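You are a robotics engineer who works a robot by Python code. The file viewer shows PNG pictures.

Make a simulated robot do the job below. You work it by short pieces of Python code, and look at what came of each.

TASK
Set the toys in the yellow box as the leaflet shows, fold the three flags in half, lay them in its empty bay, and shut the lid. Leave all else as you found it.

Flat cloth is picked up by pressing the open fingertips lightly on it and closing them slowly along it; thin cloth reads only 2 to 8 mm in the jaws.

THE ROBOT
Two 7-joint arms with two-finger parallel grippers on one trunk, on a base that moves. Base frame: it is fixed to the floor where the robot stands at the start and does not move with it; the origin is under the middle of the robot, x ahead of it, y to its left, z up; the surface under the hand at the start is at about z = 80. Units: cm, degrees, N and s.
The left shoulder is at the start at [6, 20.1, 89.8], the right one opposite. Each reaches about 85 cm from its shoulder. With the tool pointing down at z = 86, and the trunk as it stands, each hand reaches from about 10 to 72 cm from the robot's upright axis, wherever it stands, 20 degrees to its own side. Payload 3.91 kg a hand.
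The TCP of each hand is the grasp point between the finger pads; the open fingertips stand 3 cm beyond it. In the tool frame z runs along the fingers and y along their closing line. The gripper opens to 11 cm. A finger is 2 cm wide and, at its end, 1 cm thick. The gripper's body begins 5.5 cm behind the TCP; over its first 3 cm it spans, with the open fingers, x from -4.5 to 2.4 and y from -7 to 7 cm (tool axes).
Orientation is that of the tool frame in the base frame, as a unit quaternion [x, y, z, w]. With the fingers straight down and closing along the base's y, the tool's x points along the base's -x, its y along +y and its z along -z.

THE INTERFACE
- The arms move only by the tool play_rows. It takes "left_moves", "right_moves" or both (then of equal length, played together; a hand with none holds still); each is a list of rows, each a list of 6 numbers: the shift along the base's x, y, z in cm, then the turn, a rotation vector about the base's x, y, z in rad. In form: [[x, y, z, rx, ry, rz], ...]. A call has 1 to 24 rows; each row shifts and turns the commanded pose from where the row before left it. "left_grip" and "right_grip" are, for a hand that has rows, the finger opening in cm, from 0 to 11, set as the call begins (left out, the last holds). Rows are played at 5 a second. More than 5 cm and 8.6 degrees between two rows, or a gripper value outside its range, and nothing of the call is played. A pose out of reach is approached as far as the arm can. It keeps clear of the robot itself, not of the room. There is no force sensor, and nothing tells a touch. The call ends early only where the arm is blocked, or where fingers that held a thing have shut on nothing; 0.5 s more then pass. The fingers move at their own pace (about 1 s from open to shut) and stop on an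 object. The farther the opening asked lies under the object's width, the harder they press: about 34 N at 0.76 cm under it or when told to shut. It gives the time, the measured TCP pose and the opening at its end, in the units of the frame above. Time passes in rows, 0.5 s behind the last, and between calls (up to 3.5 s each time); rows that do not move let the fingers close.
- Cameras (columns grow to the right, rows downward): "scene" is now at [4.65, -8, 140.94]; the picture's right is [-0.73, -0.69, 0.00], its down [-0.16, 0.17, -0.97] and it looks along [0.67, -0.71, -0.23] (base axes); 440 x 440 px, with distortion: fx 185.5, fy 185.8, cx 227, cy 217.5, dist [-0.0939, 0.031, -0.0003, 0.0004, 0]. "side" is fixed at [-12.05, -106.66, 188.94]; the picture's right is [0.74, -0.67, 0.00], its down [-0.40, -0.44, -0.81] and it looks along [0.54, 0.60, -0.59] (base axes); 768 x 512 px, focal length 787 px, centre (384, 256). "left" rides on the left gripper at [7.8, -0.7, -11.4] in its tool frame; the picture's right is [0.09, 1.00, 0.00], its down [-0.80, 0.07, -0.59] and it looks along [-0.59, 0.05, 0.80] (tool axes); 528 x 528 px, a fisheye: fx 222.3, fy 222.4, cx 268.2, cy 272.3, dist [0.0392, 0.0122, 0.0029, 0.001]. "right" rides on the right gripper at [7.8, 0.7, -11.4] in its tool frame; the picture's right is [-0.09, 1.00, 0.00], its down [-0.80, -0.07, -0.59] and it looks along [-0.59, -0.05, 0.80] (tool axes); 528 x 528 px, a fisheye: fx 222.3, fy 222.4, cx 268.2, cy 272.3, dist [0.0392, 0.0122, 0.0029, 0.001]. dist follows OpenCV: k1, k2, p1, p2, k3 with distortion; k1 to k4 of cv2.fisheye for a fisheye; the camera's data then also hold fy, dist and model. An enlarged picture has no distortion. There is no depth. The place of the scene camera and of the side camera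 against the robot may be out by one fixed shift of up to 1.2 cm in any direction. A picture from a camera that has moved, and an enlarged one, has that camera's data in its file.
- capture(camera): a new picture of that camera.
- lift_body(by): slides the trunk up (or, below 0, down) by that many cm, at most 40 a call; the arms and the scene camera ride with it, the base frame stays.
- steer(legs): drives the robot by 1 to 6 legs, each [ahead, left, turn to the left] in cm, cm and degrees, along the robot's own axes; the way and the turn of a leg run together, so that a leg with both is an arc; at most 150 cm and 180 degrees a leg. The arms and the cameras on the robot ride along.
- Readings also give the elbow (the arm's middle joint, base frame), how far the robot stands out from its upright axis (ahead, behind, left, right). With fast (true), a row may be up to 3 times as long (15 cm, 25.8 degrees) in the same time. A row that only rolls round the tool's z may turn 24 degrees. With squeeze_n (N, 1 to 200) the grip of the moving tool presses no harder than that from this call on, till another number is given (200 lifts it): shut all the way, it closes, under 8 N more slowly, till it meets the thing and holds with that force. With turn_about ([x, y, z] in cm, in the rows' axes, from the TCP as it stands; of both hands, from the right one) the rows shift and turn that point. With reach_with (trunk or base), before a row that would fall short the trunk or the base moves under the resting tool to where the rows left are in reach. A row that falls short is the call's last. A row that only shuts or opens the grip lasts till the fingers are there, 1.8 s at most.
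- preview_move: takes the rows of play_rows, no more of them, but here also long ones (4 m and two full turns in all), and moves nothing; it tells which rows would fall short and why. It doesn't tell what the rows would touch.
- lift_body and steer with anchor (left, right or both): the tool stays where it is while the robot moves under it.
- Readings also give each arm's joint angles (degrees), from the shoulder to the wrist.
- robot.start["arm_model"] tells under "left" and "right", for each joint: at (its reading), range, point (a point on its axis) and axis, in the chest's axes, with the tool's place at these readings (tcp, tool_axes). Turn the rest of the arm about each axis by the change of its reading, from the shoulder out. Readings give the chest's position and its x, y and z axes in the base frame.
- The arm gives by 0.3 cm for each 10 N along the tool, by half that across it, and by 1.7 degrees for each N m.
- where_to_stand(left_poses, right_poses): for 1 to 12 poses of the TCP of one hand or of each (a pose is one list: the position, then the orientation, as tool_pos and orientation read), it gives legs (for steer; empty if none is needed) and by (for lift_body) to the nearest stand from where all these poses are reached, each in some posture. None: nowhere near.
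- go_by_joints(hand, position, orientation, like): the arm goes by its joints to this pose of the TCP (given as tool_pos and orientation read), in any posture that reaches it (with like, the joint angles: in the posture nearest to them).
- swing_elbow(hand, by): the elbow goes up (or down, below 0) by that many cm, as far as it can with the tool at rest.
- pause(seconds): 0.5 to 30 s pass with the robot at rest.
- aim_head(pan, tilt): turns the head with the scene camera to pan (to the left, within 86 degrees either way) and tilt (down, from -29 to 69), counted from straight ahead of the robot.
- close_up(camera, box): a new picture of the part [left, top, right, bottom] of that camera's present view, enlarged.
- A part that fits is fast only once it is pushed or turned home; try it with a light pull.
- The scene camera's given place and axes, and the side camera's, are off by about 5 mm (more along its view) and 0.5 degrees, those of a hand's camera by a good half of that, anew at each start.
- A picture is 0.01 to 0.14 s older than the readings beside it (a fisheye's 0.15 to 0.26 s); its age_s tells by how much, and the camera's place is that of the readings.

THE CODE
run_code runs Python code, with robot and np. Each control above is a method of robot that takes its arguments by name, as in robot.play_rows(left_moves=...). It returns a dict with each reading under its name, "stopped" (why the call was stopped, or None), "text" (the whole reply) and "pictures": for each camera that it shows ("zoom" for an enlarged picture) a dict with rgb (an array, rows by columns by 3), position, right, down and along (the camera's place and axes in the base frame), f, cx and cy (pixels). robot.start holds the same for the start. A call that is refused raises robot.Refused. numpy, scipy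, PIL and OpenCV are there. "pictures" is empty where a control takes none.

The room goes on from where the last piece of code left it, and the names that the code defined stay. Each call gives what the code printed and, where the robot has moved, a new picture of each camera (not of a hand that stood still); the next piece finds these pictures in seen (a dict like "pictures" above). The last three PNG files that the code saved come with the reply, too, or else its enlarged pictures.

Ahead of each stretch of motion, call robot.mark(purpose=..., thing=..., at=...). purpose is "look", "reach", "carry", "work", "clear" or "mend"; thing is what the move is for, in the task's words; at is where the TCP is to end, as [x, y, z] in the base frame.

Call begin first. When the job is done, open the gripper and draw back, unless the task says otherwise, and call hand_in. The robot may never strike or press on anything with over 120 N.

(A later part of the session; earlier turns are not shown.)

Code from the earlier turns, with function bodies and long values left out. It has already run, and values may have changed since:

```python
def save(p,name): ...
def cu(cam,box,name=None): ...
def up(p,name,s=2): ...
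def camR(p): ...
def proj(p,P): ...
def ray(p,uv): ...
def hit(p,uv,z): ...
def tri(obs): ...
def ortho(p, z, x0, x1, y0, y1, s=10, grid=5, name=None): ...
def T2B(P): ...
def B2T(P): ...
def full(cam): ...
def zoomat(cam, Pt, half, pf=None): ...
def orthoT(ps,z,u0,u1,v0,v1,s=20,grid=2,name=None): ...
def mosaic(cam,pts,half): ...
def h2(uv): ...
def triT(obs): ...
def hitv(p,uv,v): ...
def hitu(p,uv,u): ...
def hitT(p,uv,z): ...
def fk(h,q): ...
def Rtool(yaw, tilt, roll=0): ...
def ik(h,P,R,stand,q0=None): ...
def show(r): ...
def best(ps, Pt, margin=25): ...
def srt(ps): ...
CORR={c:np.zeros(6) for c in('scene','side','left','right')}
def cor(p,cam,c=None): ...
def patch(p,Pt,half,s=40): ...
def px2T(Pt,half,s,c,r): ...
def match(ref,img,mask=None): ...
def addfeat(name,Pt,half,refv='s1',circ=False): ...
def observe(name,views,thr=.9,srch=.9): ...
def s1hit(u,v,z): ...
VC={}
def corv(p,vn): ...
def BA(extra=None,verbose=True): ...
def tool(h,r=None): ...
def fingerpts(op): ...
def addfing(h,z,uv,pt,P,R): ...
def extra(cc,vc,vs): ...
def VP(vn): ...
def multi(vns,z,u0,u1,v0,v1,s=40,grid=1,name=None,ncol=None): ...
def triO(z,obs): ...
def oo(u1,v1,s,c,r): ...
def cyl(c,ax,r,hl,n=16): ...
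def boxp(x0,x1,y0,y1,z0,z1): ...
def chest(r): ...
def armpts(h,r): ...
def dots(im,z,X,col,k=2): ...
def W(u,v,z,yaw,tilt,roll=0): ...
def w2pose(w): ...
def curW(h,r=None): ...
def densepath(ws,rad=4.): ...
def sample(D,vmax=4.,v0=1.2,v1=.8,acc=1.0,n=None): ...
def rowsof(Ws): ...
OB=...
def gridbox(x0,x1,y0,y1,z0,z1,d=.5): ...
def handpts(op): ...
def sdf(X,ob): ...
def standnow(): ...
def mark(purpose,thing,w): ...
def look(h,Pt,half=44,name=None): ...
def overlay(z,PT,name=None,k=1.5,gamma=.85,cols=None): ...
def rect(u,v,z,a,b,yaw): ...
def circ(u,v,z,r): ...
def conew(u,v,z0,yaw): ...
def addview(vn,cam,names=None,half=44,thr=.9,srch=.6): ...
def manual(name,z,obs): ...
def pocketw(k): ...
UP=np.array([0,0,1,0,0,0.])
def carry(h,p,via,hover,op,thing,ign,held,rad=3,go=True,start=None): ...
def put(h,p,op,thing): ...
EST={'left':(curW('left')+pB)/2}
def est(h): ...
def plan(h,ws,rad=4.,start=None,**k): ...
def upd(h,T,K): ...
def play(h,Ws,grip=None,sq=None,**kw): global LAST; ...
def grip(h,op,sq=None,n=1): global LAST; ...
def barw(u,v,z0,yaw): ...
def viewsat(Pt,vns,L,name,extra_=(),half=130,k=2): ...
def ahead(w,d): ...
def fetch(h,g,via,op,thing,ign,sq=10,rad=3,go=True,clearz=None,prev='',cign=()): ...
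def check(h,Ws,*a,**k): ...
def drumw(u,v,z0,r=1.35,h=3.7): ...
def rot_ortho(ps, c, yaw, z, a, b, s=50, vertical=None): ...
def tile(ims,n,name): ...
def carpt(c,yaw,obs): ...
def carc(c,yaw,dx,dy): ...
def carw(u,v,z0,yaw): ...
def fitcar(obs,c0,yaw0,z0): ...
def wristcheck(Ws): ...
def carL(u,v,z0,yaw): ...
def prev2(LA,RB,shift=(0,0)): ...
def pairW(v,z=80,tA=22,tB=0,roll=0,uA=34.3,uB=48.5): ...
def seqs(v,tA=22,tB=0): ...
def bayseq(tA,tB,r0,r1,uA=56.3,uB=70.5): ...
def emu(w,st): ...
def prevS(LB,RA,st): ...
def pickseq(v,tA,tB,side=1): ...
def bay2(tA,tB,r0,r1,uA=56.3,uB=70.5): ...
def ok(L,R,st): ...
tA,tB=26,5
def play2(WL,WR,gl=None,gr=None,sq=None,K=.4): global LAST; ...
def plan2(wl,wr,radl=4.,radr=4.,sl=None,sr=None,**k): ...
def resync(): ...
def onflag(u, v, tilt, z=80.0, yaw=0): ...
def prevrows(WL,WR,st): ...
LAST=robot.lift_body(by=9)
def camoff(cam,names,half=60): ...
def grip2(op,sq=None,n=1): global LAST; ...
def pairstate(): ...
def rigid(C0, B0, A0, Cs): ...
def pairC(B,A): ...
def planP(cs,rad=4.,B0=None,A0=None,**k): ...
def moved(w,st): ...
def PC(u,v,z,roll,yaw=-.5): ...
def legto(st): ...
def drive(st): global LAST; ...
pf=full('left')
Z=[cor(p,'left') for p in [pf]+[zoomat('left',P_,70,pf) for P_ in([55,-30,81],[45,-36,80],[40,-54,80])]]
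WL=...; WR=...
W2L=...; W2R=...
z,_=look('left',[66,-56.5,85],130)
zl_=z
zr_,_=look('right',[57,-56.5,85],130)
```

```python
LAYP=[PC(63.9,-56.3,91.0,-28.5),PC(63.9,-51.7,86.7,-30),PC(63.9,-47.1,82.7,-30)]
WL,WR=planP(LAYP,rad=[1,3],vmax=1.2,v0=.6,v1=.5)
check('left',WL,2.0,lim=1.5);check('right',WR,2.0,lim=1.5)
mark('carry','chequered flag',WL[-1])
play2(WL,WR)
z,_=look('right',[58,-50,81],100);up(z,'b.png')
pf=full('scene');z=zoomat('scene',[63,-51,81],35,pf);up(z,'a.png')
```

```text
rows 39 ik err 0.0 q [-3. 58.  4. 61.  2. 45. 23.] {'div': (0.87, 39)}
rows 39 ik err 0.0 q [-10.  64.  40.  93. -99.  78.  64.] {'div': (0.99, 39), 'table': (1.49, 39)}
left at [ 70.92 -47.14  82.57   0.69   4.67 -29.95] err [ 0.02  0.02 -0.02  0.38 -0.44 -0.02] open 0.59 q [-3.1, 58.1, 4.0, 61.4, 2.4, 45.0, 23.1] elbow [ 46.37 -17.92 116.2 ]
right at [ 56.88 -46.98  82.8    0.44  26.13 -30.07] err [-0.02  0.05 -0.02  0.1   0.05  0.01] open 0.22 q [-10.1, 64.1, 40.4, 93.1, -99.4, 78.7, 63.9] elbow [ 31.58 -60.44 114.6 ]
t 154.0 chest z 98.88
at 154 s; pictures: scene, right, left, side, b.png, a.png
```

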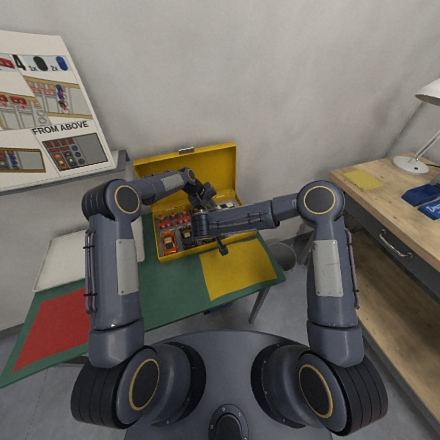

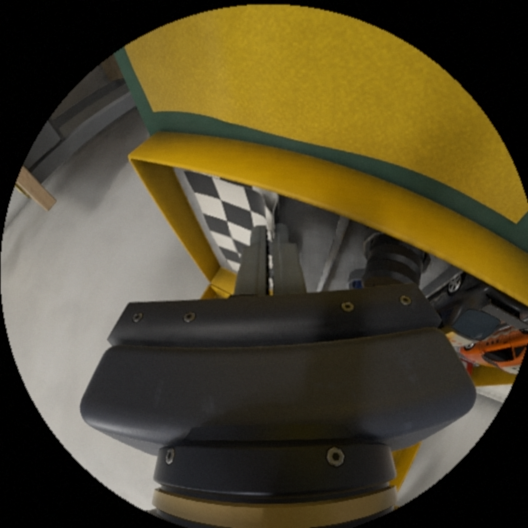

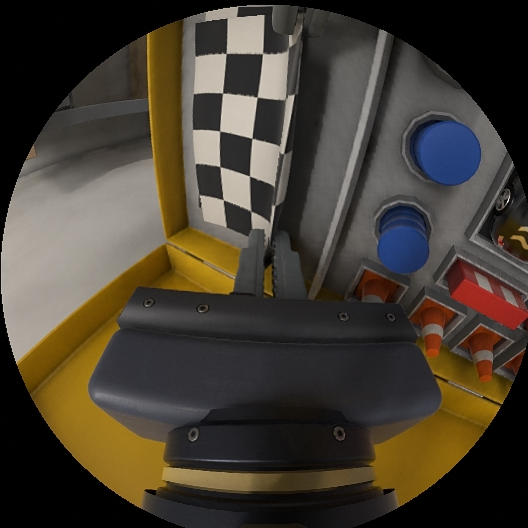

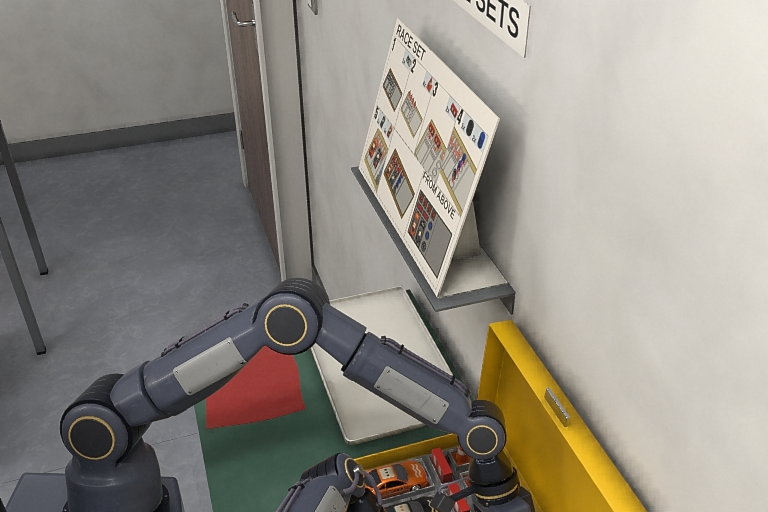

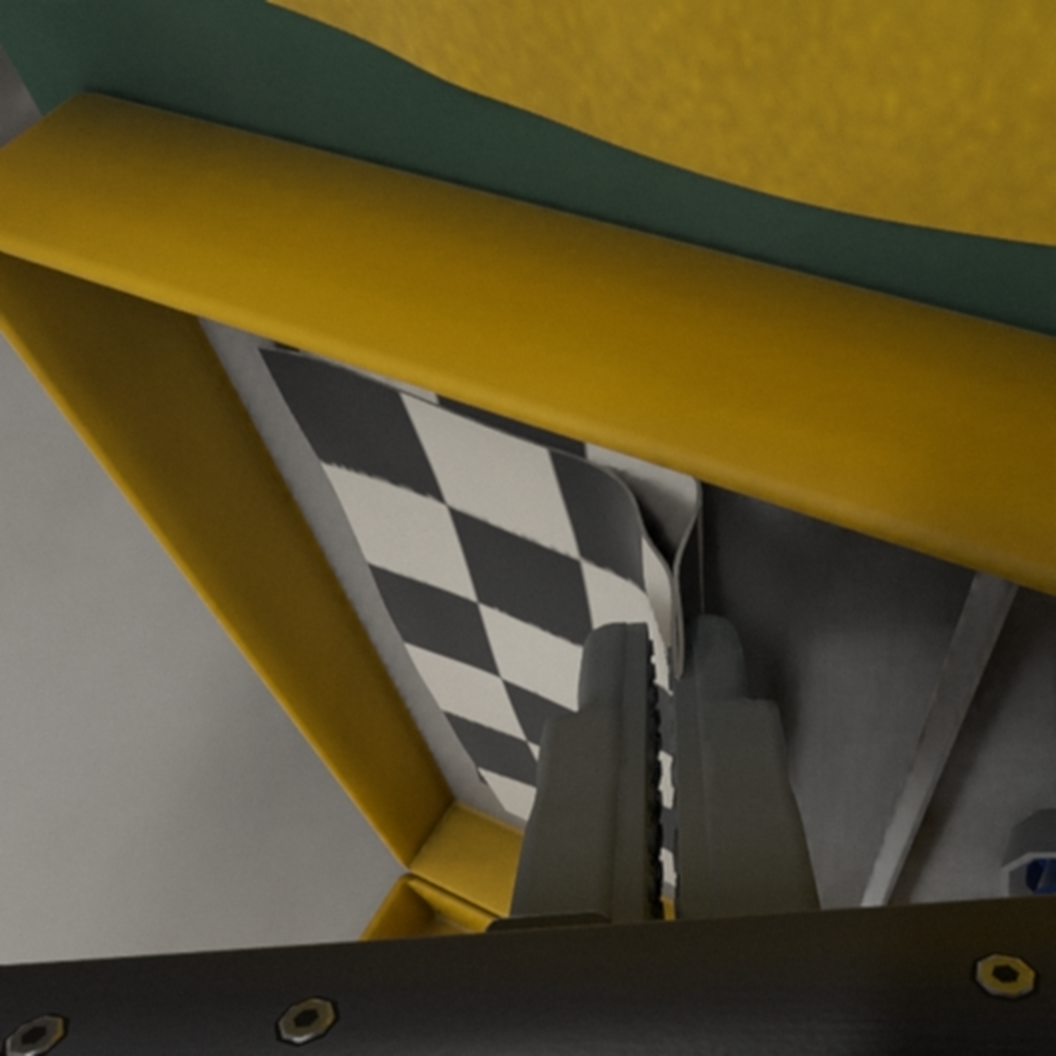

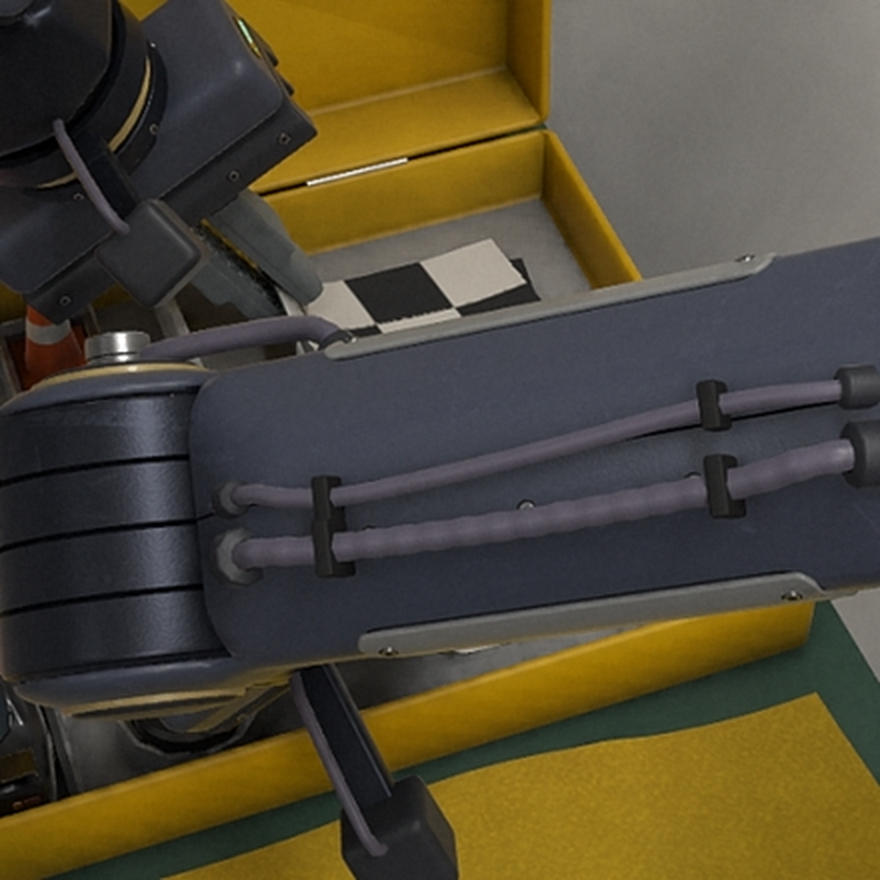

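```python
C=pairC(est('left'),est('right'))
WL,WR=planP([C+[0,1.9,3.2,0,0,0],C+[-1,2.3,7.5,0,0,12]],rad=2,vmax=1.8,v0=.6,v1=.8)
check('left',WL,2.0,lim=1.5);check('right',WR,2.0,lim=1.5)
mark('clear','chequered flag',WL[-1])
grip2(2.0)
play2(WL,WR)
def baypic(name='a.png',zz=80.5):
    ims=[]
    for cam in('left','right','scene'):
        pf=full(cam);Z=[pf]+[zoomat(cam,[u,-51,80.5],75 if cam!='scene' else 30,pf) for u in(57,69)]
        Z=[cor(p,cam,CORR[cam]+(VC['s1'] if cam=='scene' else 0)) for p in Z]
        ims.append(orthoT(Z,zz,49,78,-62,-40,25,2))
    tile(ims,3,name)
baypic()
```

```text
rows 21 ik err 0.0 q [-12.  53.  -3.  56.  -5.  62.  32.] {'div': (0.86, 0)}
rows 21 ik err 0.0 q [ -6.  56.  51.  93. -88.  77.  59.] {'table': (1.49, 0), 'div': (0.97, 0)}
open 1.98 2.01 None dev [ 0.02  0.05 -0.03  0.23 -0.26 -0.01] [-0.03  0.07 -0.02  0.21 -0.12 -0.05] t 155.0
left at [ 69.94 -44.77  90.08   0.3    4.98 -17.93] err [ 0.03  0.06 -0.   -0.15  0.04  0.01] open 1.98 q [-12.2, 52.5, -3.5, 55.9, -4.6, 61.6, 32.0] elbow [ 43.04 -19.79 120.1 ]
right at [ 55.87 -44.71  90.33   0.61  25.98 -18.36] err [-0.01  0.03  0.02  0.24 -0.12 -0.29] open 2.01 q [-6.4, 55.2, 50.7, 93.0, -87.6, 77.0, 58.4] elbow [ 28.13 -63.01 118.  ]
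t 156.8 chest z 98.79
at 157 s; pictures: scene, right, left, side, a.png
```

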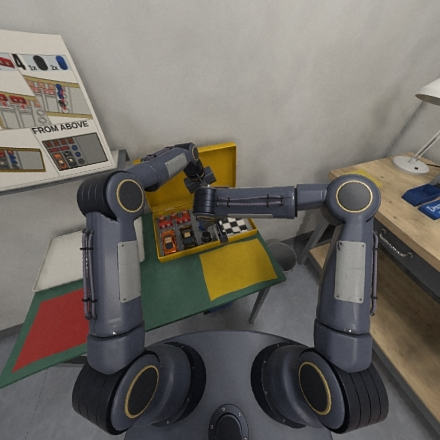

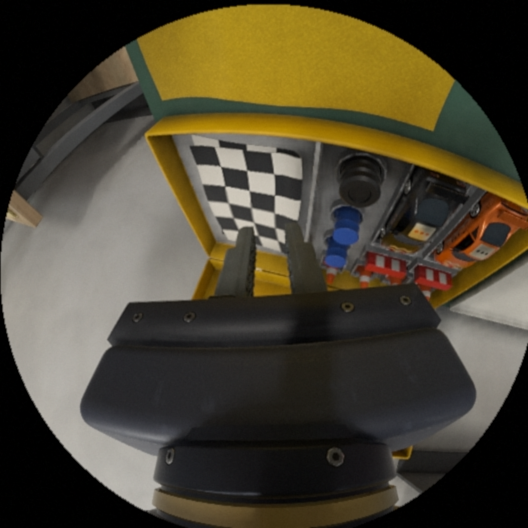

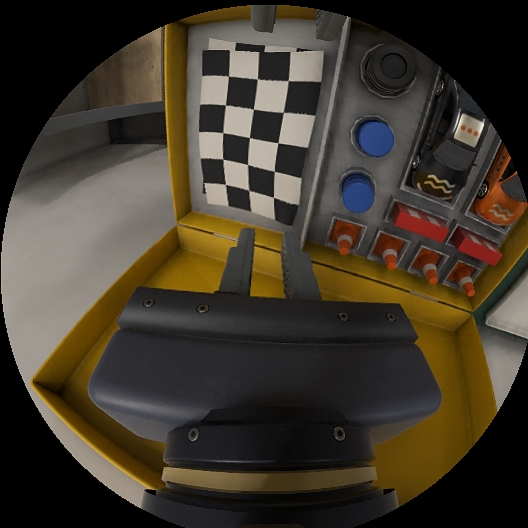

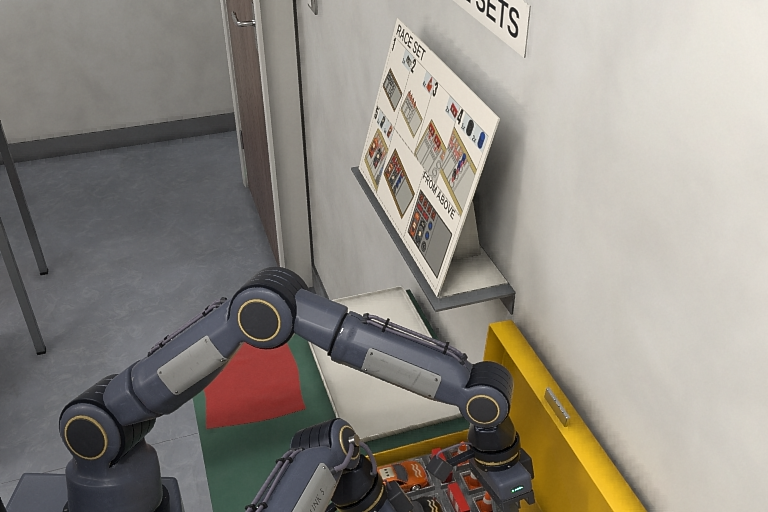

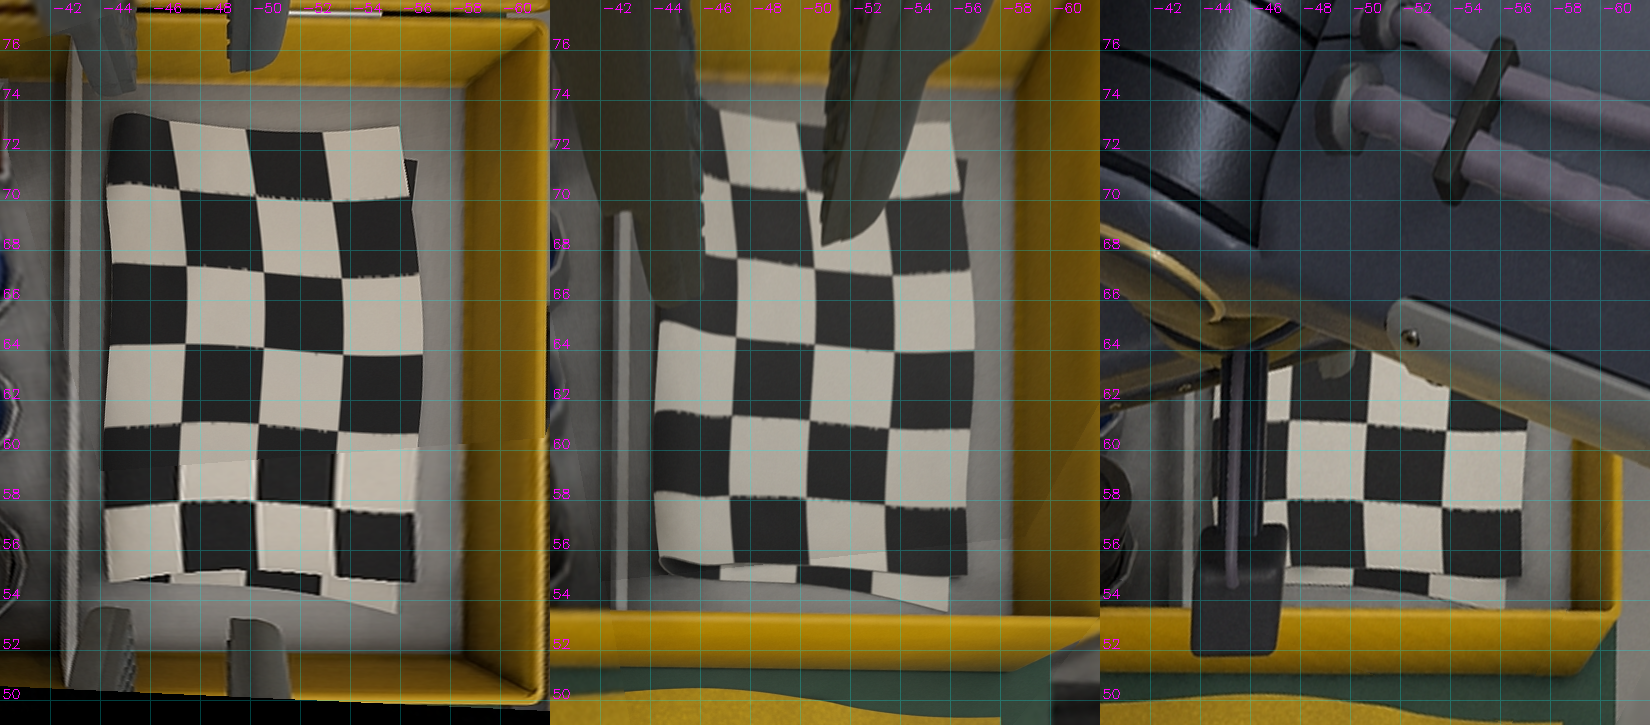

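```python
A1=onflag(34.05,-45.62,tA,79.95,yaw=-.4);B1=onflag(48.25,-45.72,tB,79.95,yaw=-.4)
WL,WR=plan2([B1+[.5,0,8,0,0,0],B1+1.5*UP],[A1+[.5,0,8,0,0,0],A1+1.5*UP],vmax=3.5)
check('left',WL,5.4,lim=1.5);check('right',WR,5.4,lim=1.5)
t=robot.preview_move(left_moves=rowsof(np.vstack([WL,[B1,B1+17*UP]])),right_moves=rowsof(np.vstack([WR,[A1,A1+17*UP]])))['text'];print(t)
if t.startswith('every'):
    mark('reach','yellow flag',B1)
    play2(WL,WR,gl=5.4,gr=5.4)
    pf=full('left');Z=[cor(p,'left') for p in [pf]+[zoomat('left',P_,70,pf) for P_ in([48,-36,80],[48,-55,80])]]
    pf=full('right');Z2=[cor(p,'right') for p in [pf]+[zoomat('right',P_,70,pf) for P_ in([35,-36,80],[35,-55,80])]]
    tile([orthoT(q,80.06,29,53,-61,-31,25,2) for q in(Z,Z2)],2,'a.png')
```

```text
rows 30 ik err 0.0 q [-39.  48. -13.  94. -17.  46.  62.] {}
rows 30 ik err 0.0 q [ 17.  43.  60. 142. -99.  56.  97.] {}
every row is in reach
left at [ 48.24 -45.76  81.52  -0.49   5.15   0.03] err [-0.08 -0.04 -0.02 -0.09  0.15  0.03] open 5.39 q [-39.2, 47.9, -12.8, 94.6, -16.5, 46.1, 61.7] elbow [ 33.61 -25.7  125.6 ]
right at [ 34.35 -45.65  81.88  -0.53  26.12  -0.04] err [-0.05 -0.03 -0.01 -0.13  0.12 -0.04] open 5.42 q [15.7, 42.3, 58.7, 142.4, -98.9, 56.1, 97.6] elbow [ 19.02 -70.96 120.2 ]
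t 159.2 chest z 98.83
at 159 s; pictures: scene, right, left, side, a.png
```

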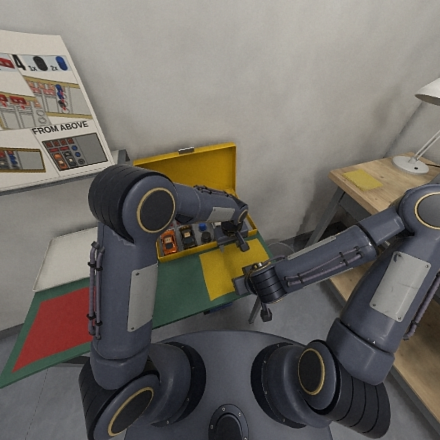

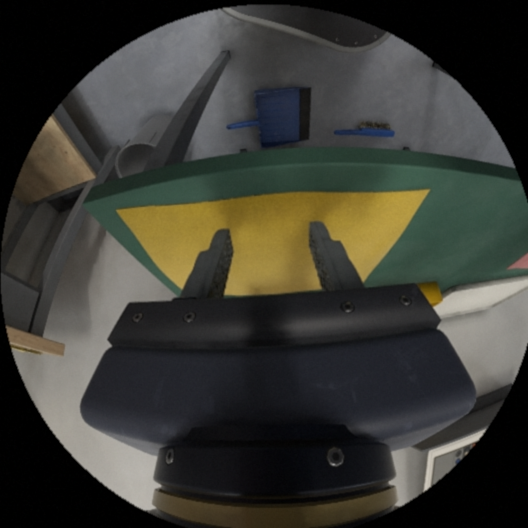

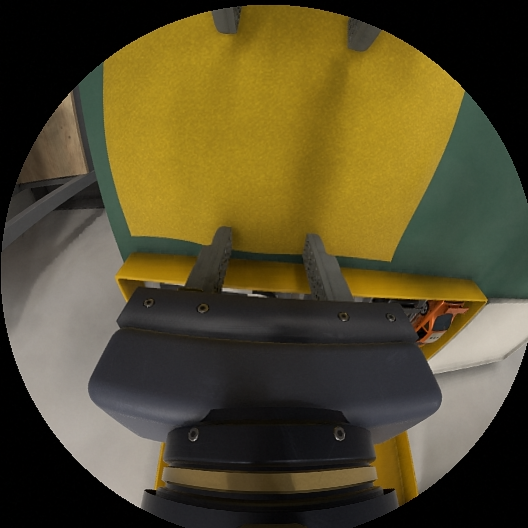

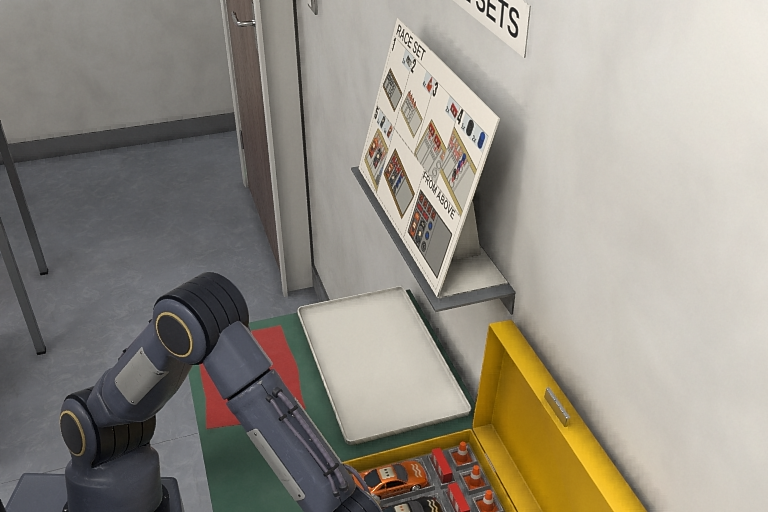

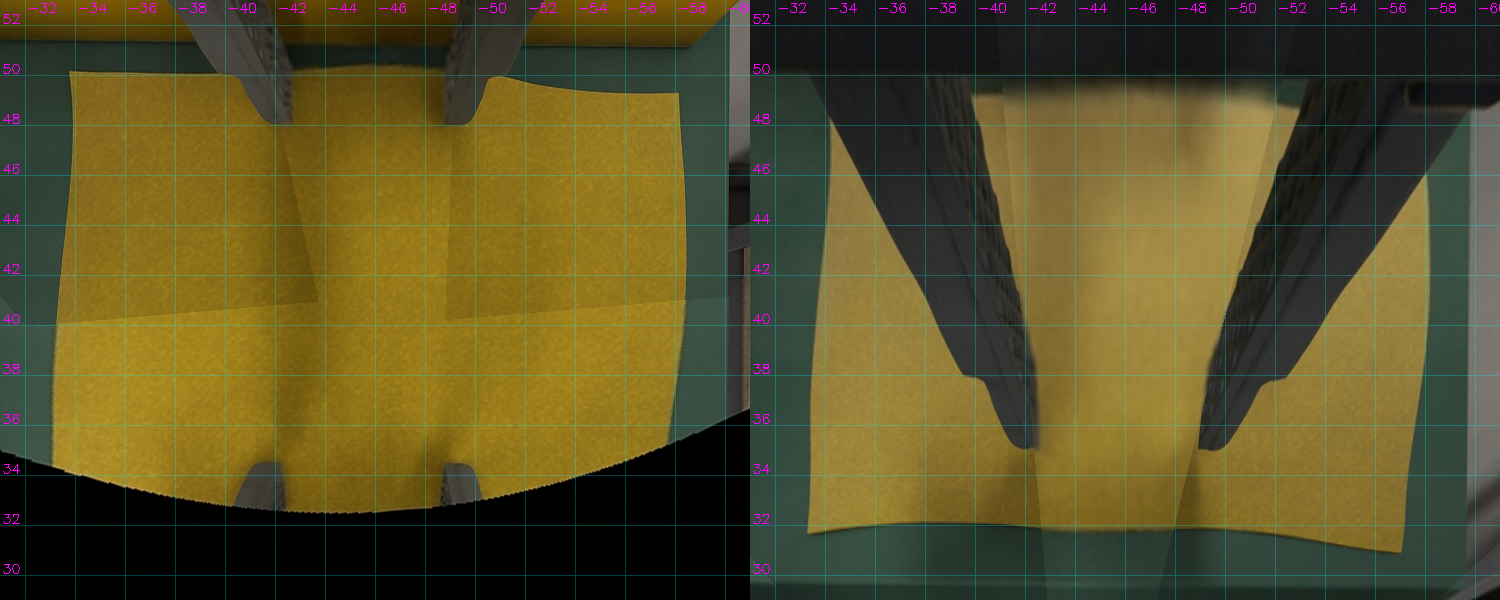

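```python
pf=full('left');Z=[cor(p,'left') for p in [pf]+[zoomat('left',P_,70,pf) for P_ in([48,-36,80],[48,-55,80])]]
pf=full('right');Z2=[cor(p,'right') for p in [pf]+[zoomat('right',P_,70,pf) for P_ in([35,-36,80],[35,-55,80])]]
tile([orthoT(q,80.06,29,53,-61,-31,25,2) for q in(Z,Z2)],2,'a.png')
LAST=robot.capture(camera='left');print(curW('left'),curW('right'),est('left'),est('right'),LAST['clock'])
```

```text
Traceback (most recent call last):
  File "code84", line 5, in <module>
    LAST=robot.capture(camera='left');print(curW('left'),curW('right'),est('left'),est('right'),LAST['clock'])
                                            ~~~~^^^^^^^^
  File "code24", line 8, in curW
    P,R=tool(h,r);Rt=RT.T@R@RD
        ~~~~^^^^^
  File "code17", line 5, in tool
    return np.array(r[h+'_tool_pos'],float),Rot.from_quat(r[h+'_orientation']).as_matrix()
                    ~^^^^^^^^^^^^^^^
KeyError: 'left_tool_pos'
at 159 s; pictures: a.png
```

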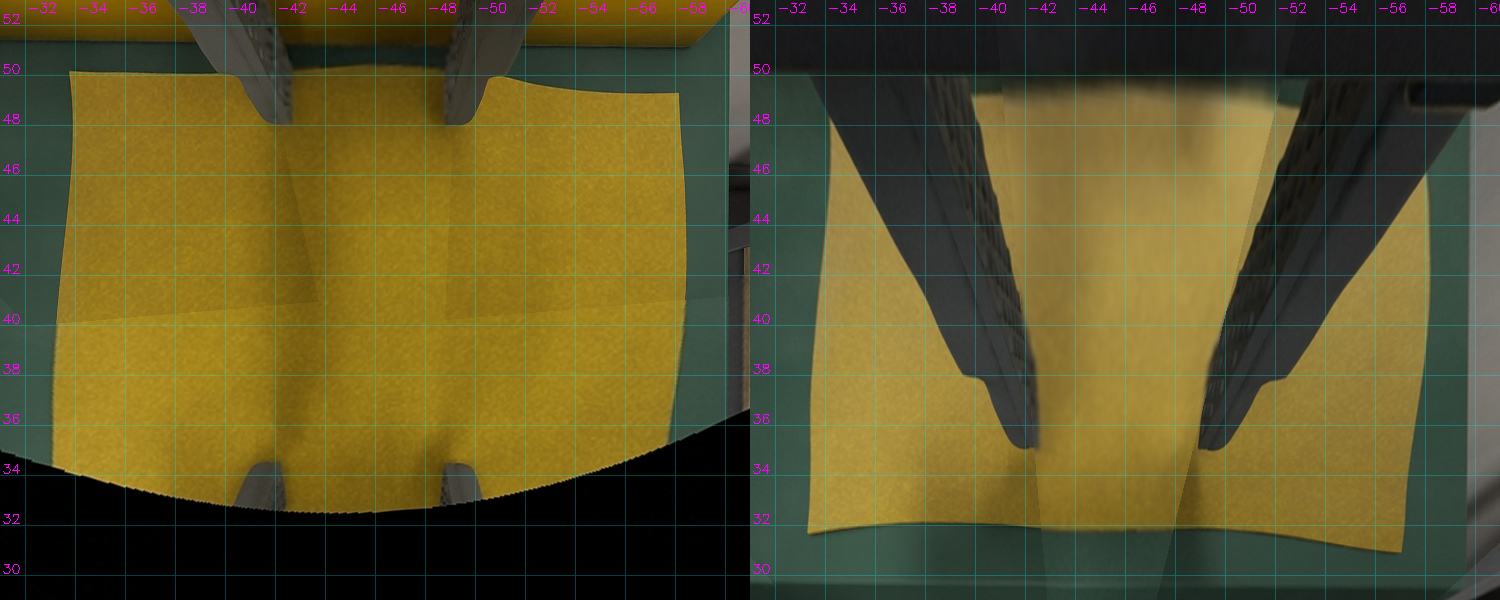

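```python
LAST=robot.pause(seconds=.5)
pf=full('left');Z=[cor(p,'left') for p in [pf]+[zoomat('left',P_,70,pf) for P_ in([48,-36,80],[48,-55,80])]]
pf=full('right');Z2=[cor(p,'right') for p in [pf]+[zoomat('right',P_,70,pf) for P_ in([35,-36,80],[35,-55,80])]]
tile([orthoT(q,80.06,29,53,-61,-31,25,2) for q in(Z,Z2)],2,'a.png')
print(curW('left'),curW('right'),est('left'),est('right'),LAST['clock'])
```

```text
[ 48.25 -45.75  81.55  -0.49   5.15   0.03] [ 34.33 -45.65  81.89  -0.53  26.01  -0.07] [ 48.29 -45.74  81.53  -0.44   5.06   0.01] [ 34.38 -45.63  81.88  -0.45  26.05  -0.02] 159.7
at 160 s; pictures: scene, side, a.png
```

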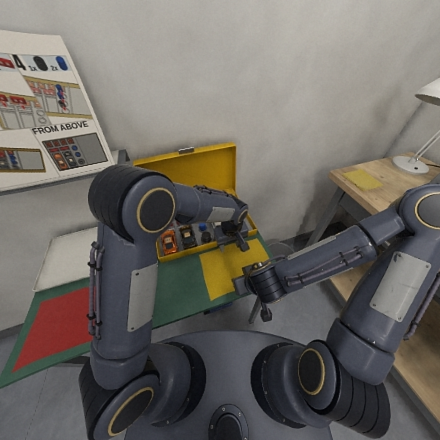

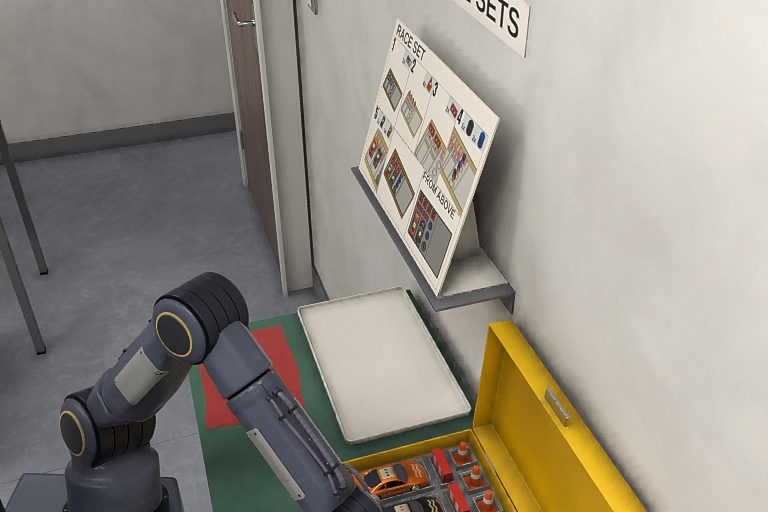

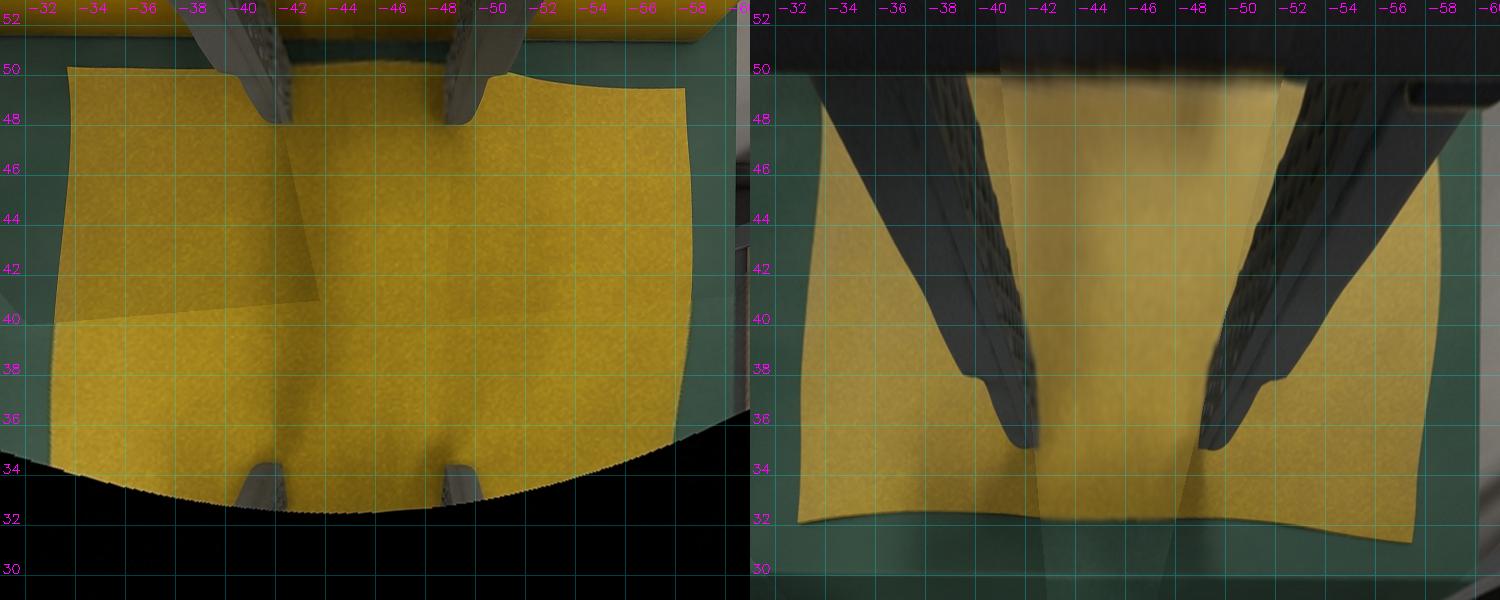

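```python
def pinch(B1,A1,thing):
    mark('work',thing,B1)
    WL,WR=plan2([B1],[A1],vmax=.6,v0=.6,v1=.4)
    play2(WL,WR,K=0)
    EST['left']=B1.copy();EST['right']=A1.copy()
    grip2(0,sq=7);grip2(0,sq=20)
    z,_=look('left',(B1[:3]*2+A1[:3])/3,130);up(z,'a.png')
    z,_=look('right',A1[:3]+[.5,0,.7],80);up(z,'b.png')
pinch(B1,A1,'yellow flag')
```

```text
left at [ 48.31 -45.75  80.16  -0.49   5.15   0.03] err [-0.01 -0.03  0.12 -0.09  0.15  0.03] open 5.39 q [-38.7, 49.5, -13.0, 94.9, -16.6, 44.2, 61.8] elbow [ 33.98 -26.32 125.  ]
right at [ 34.35 -45.64  80.56  -0.53  26.12  -0.04] err [-0.05 -0.02  0.17 -0.13  0.12 -0.04] open 5.42 q [14.9, 45.2, 56.0, 142.8, -103.6, 57.0, 100.4] elbow [ 20.36 -71.04 119.1 ]
t 160.8 chest z 98.85
open 0.68 0.22 None dev [-0.05 -0.05  0.12 -0.09 -0.21  0.07] [-0.02  0.06  0.16  0.27 -0.04  0.07] t 165.1
open 0.22 0.22 None dev [-0.05  0.02  0.13 -0.08  0.12  0.14] [-0.02  0.06  0.16  0.27 -0.04  0.07] t 166.1
at 166 s; pictures: scene, right, left, side, a.png, b.png
```

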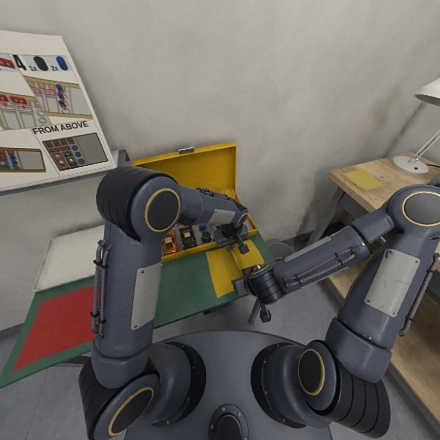

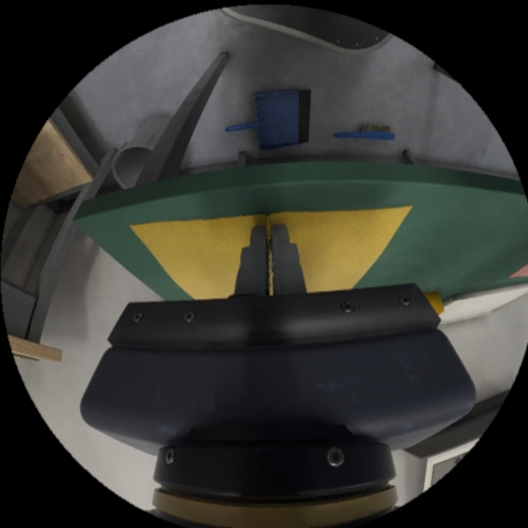

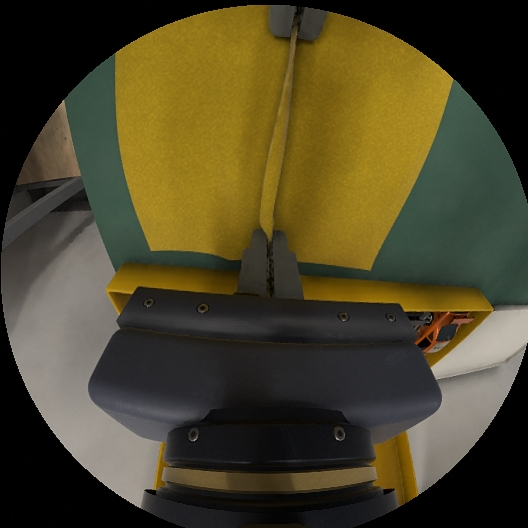

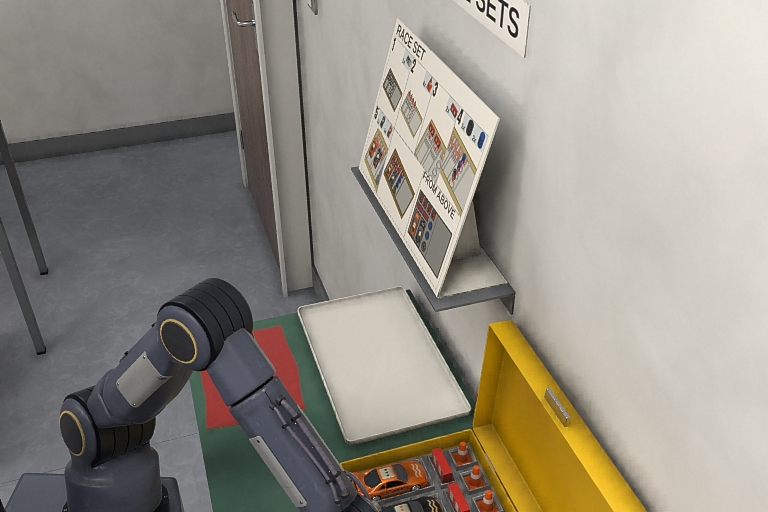

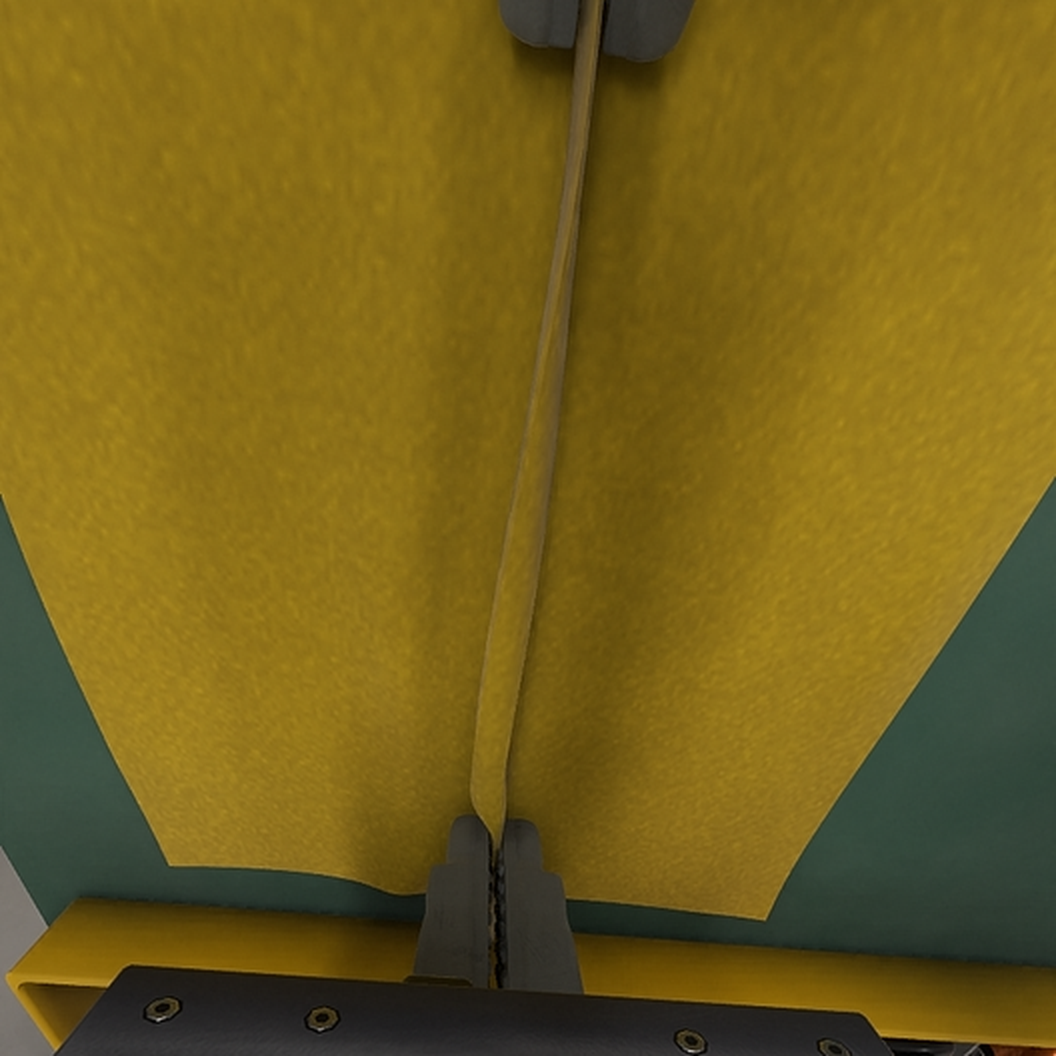

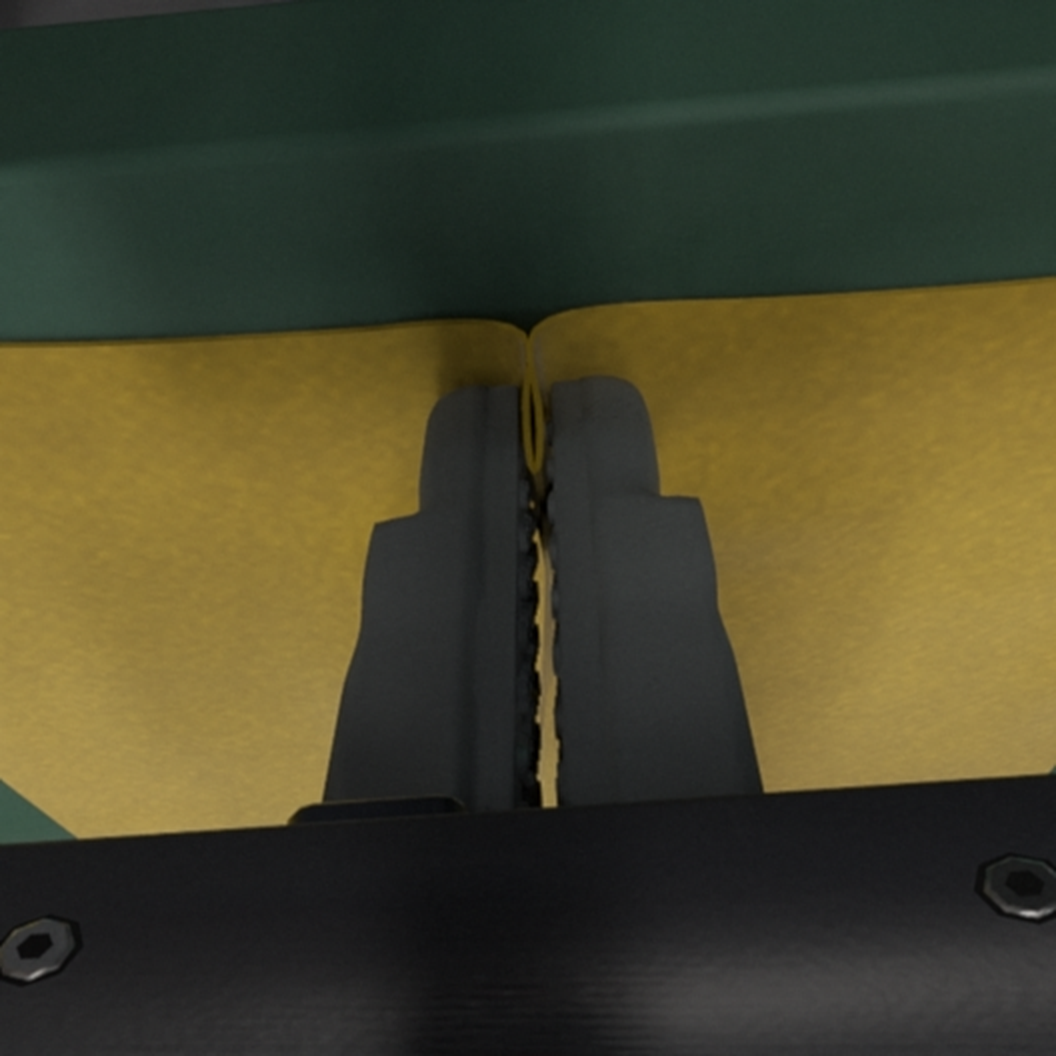

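```python
import inspect
print(EST, standnow())
print(OB)
```

```text
{'left': array([ 48.32, -45.72,  80.04,  -0.4 ,   5.  ,   0.  ]), 'right': array([ 34.4 , -45.62,  80.39,  -0.4 ,  26.  ,   0.  ])} (np.float64(5.315281296869553), np.float64(-28.92663624991936), np.float64(-20.77621600089045), np.float64(98.83))
{'shelf': ((75.46, 7.98, 111.24), (7.1, 26.4, 0.2), -0.4), 'leaflet': ((75.96, 7.98, 128.24), (6.5, 24, 17), -0.4), 'table': ((54.96, -17.62, 77.94), (25, 42.7, 2), -0.4), 'lidL': ((78.16, -19.72, 95.24), (2.4, 0.2, 12), -0.48), 'lidR': ((77.86, -60.120000000000005, 95.24), (2.4, 0.2, 12), -0.48), 'lidtop': ((78.66, -39.92, 107.03999999999999), (2, 20.4, 0.2), -0.48), 'lidpanel': ((79.96, -39.92, 95.24), (0.5, 20.4, 12), -0.48), 'lidtab': ((77.86, -39.620000000000005, 108.03999999999999), (0.3, 3, 1), -0.48), 'wallL': ((63.56, -19.64, 81.58999999999999), (12.1, 0.2, 1.65), -0.48), 'wallR': ((63.26, -59.92, 81.58999999999999), (12.1, 0.2, 1.65), -0.48), 'wallF': ((51.46, -39.720000000000006, 81.58999999999999), (0.2, 20.3, 1.65), -0.48), 'wallB': ((75.30999999999999, -39.92, 81.58999999999999), (0.2, 20.3, 1.65), -0.48), 'div': ((63.36, -42.77, 81.58999999999999), (12, 0.17, 1.55), -0.48), 'rims': ((63.36, -31.02, 80.64), (11.3, 10.2, 0.65), -0.48), 'trayF': ((54.660000000000004, 5.98, 80.64), (0.2, 19.3, 0.75), -0.4), 'trayB': ((78.66, 5.98, 80.64), (0.2, 19.3, 0.75), -0.4), 'trayL': ((66.66, 25.18, 80.64), (12, 0.2, 0.75), -0.4), 'trayR': ((66.66, -13.12, 80.64), (12, 0.2, 0.75), -0.4), 'tray': ((66.66, 5.98, 80.14), (12, 19.3, 0.3), -0.4), 'c4': ((72.50999999999999, -38.470000000000006, 82.3), (0.8, 0.8, 2), 0), 'c3': ((72.54999999999998, -33.260000000000005, 82.3), (0.8, 0.8, 2), 0), 'c2': ((72.6, -28.049999999999997, 82.3), (0.8, 0.8, 2), 0), 'c1': ((72.63999999999999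, -22.849999999999998, 82.3), (0.8, 0.8, 2), 0), 'b2': ((68.16, -31.709999999999997, 81.65), (0.76, 2.77, 1.35), -0.5), 'b1': ((68.21999999999998, -24.11, 81.65), (0.76, 2.77, 1.35), -0.5), 'd1': ((67.00999999999999, -38.82000000000001, 82.15), (1.3, 1.3, 1.85), -15), 'd2': ((61.7, -38.77, 82.15), (1.3, 1.3, 1.85), -15), 't': ((55.7, -38.720000000000006, 82.1), (1.75, 1.75, 1.8), -8), 'B': ((58.970000000000006, -31.64, 82.05), (6.15, 2.5, 1.8), -0.5), 'O': ((59.03, -24.04, 82.05), (6.15, 2.5, 1.8), -0.5)}
at 166 s; pictures: none, as the robot has not moved
```

```python
C=pairC(est('left'),est('right'));print(C)
WL,WR=planP([C+[0,0,12.5,0,0,0],PC(42.0,-46.2,96.6,-3,-.4)],rad=3,vmax=1.8,acc=.4,v0=.5,v1=.6)
print(len(WL));print(robot.preview_move(left_moves=rowsof(WL),right_moves=rowsof(WR))['text'])
mark('carry','yellow flag',WL[-1])
play2(WL,WR,K=0)
z=zoomat('side',[42,-46,90],70);up(z,'a.png')
z=zoomat('scene',[42,-46,90],60);up(z,'b.png')
```

```text
[ 41.36 -45.67  80.21  -0.41   0.     0.  ]
13
every row is in reach
left at [ 48.94 -46.31  96.47  -0.53   4.85  -2.97] err [-0.02 -0.06  0.05 -0.14 -0.15  0.03] open 0.22 q [-41.8, 35.4, -11.2, 83.4, -13.5, 67.7, 57.5] elbow [ 30.58 -19.93 129.1 ]
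right at [ 35.04 -46.2   96.82  -0.54  26.08  -2.69] err [-0.   -0.06  0.04 -0.16  0.08  0.31] open 0.22 q [34.0, 21.1, 91.2, 127.6, -57.5, 63.7, 63.4] elbow [  6.96 -69.51 126.  ]
t 169.0 chest z 98.74
at 169 s; pictures: scene, right, left, side, a.png, b.png
```

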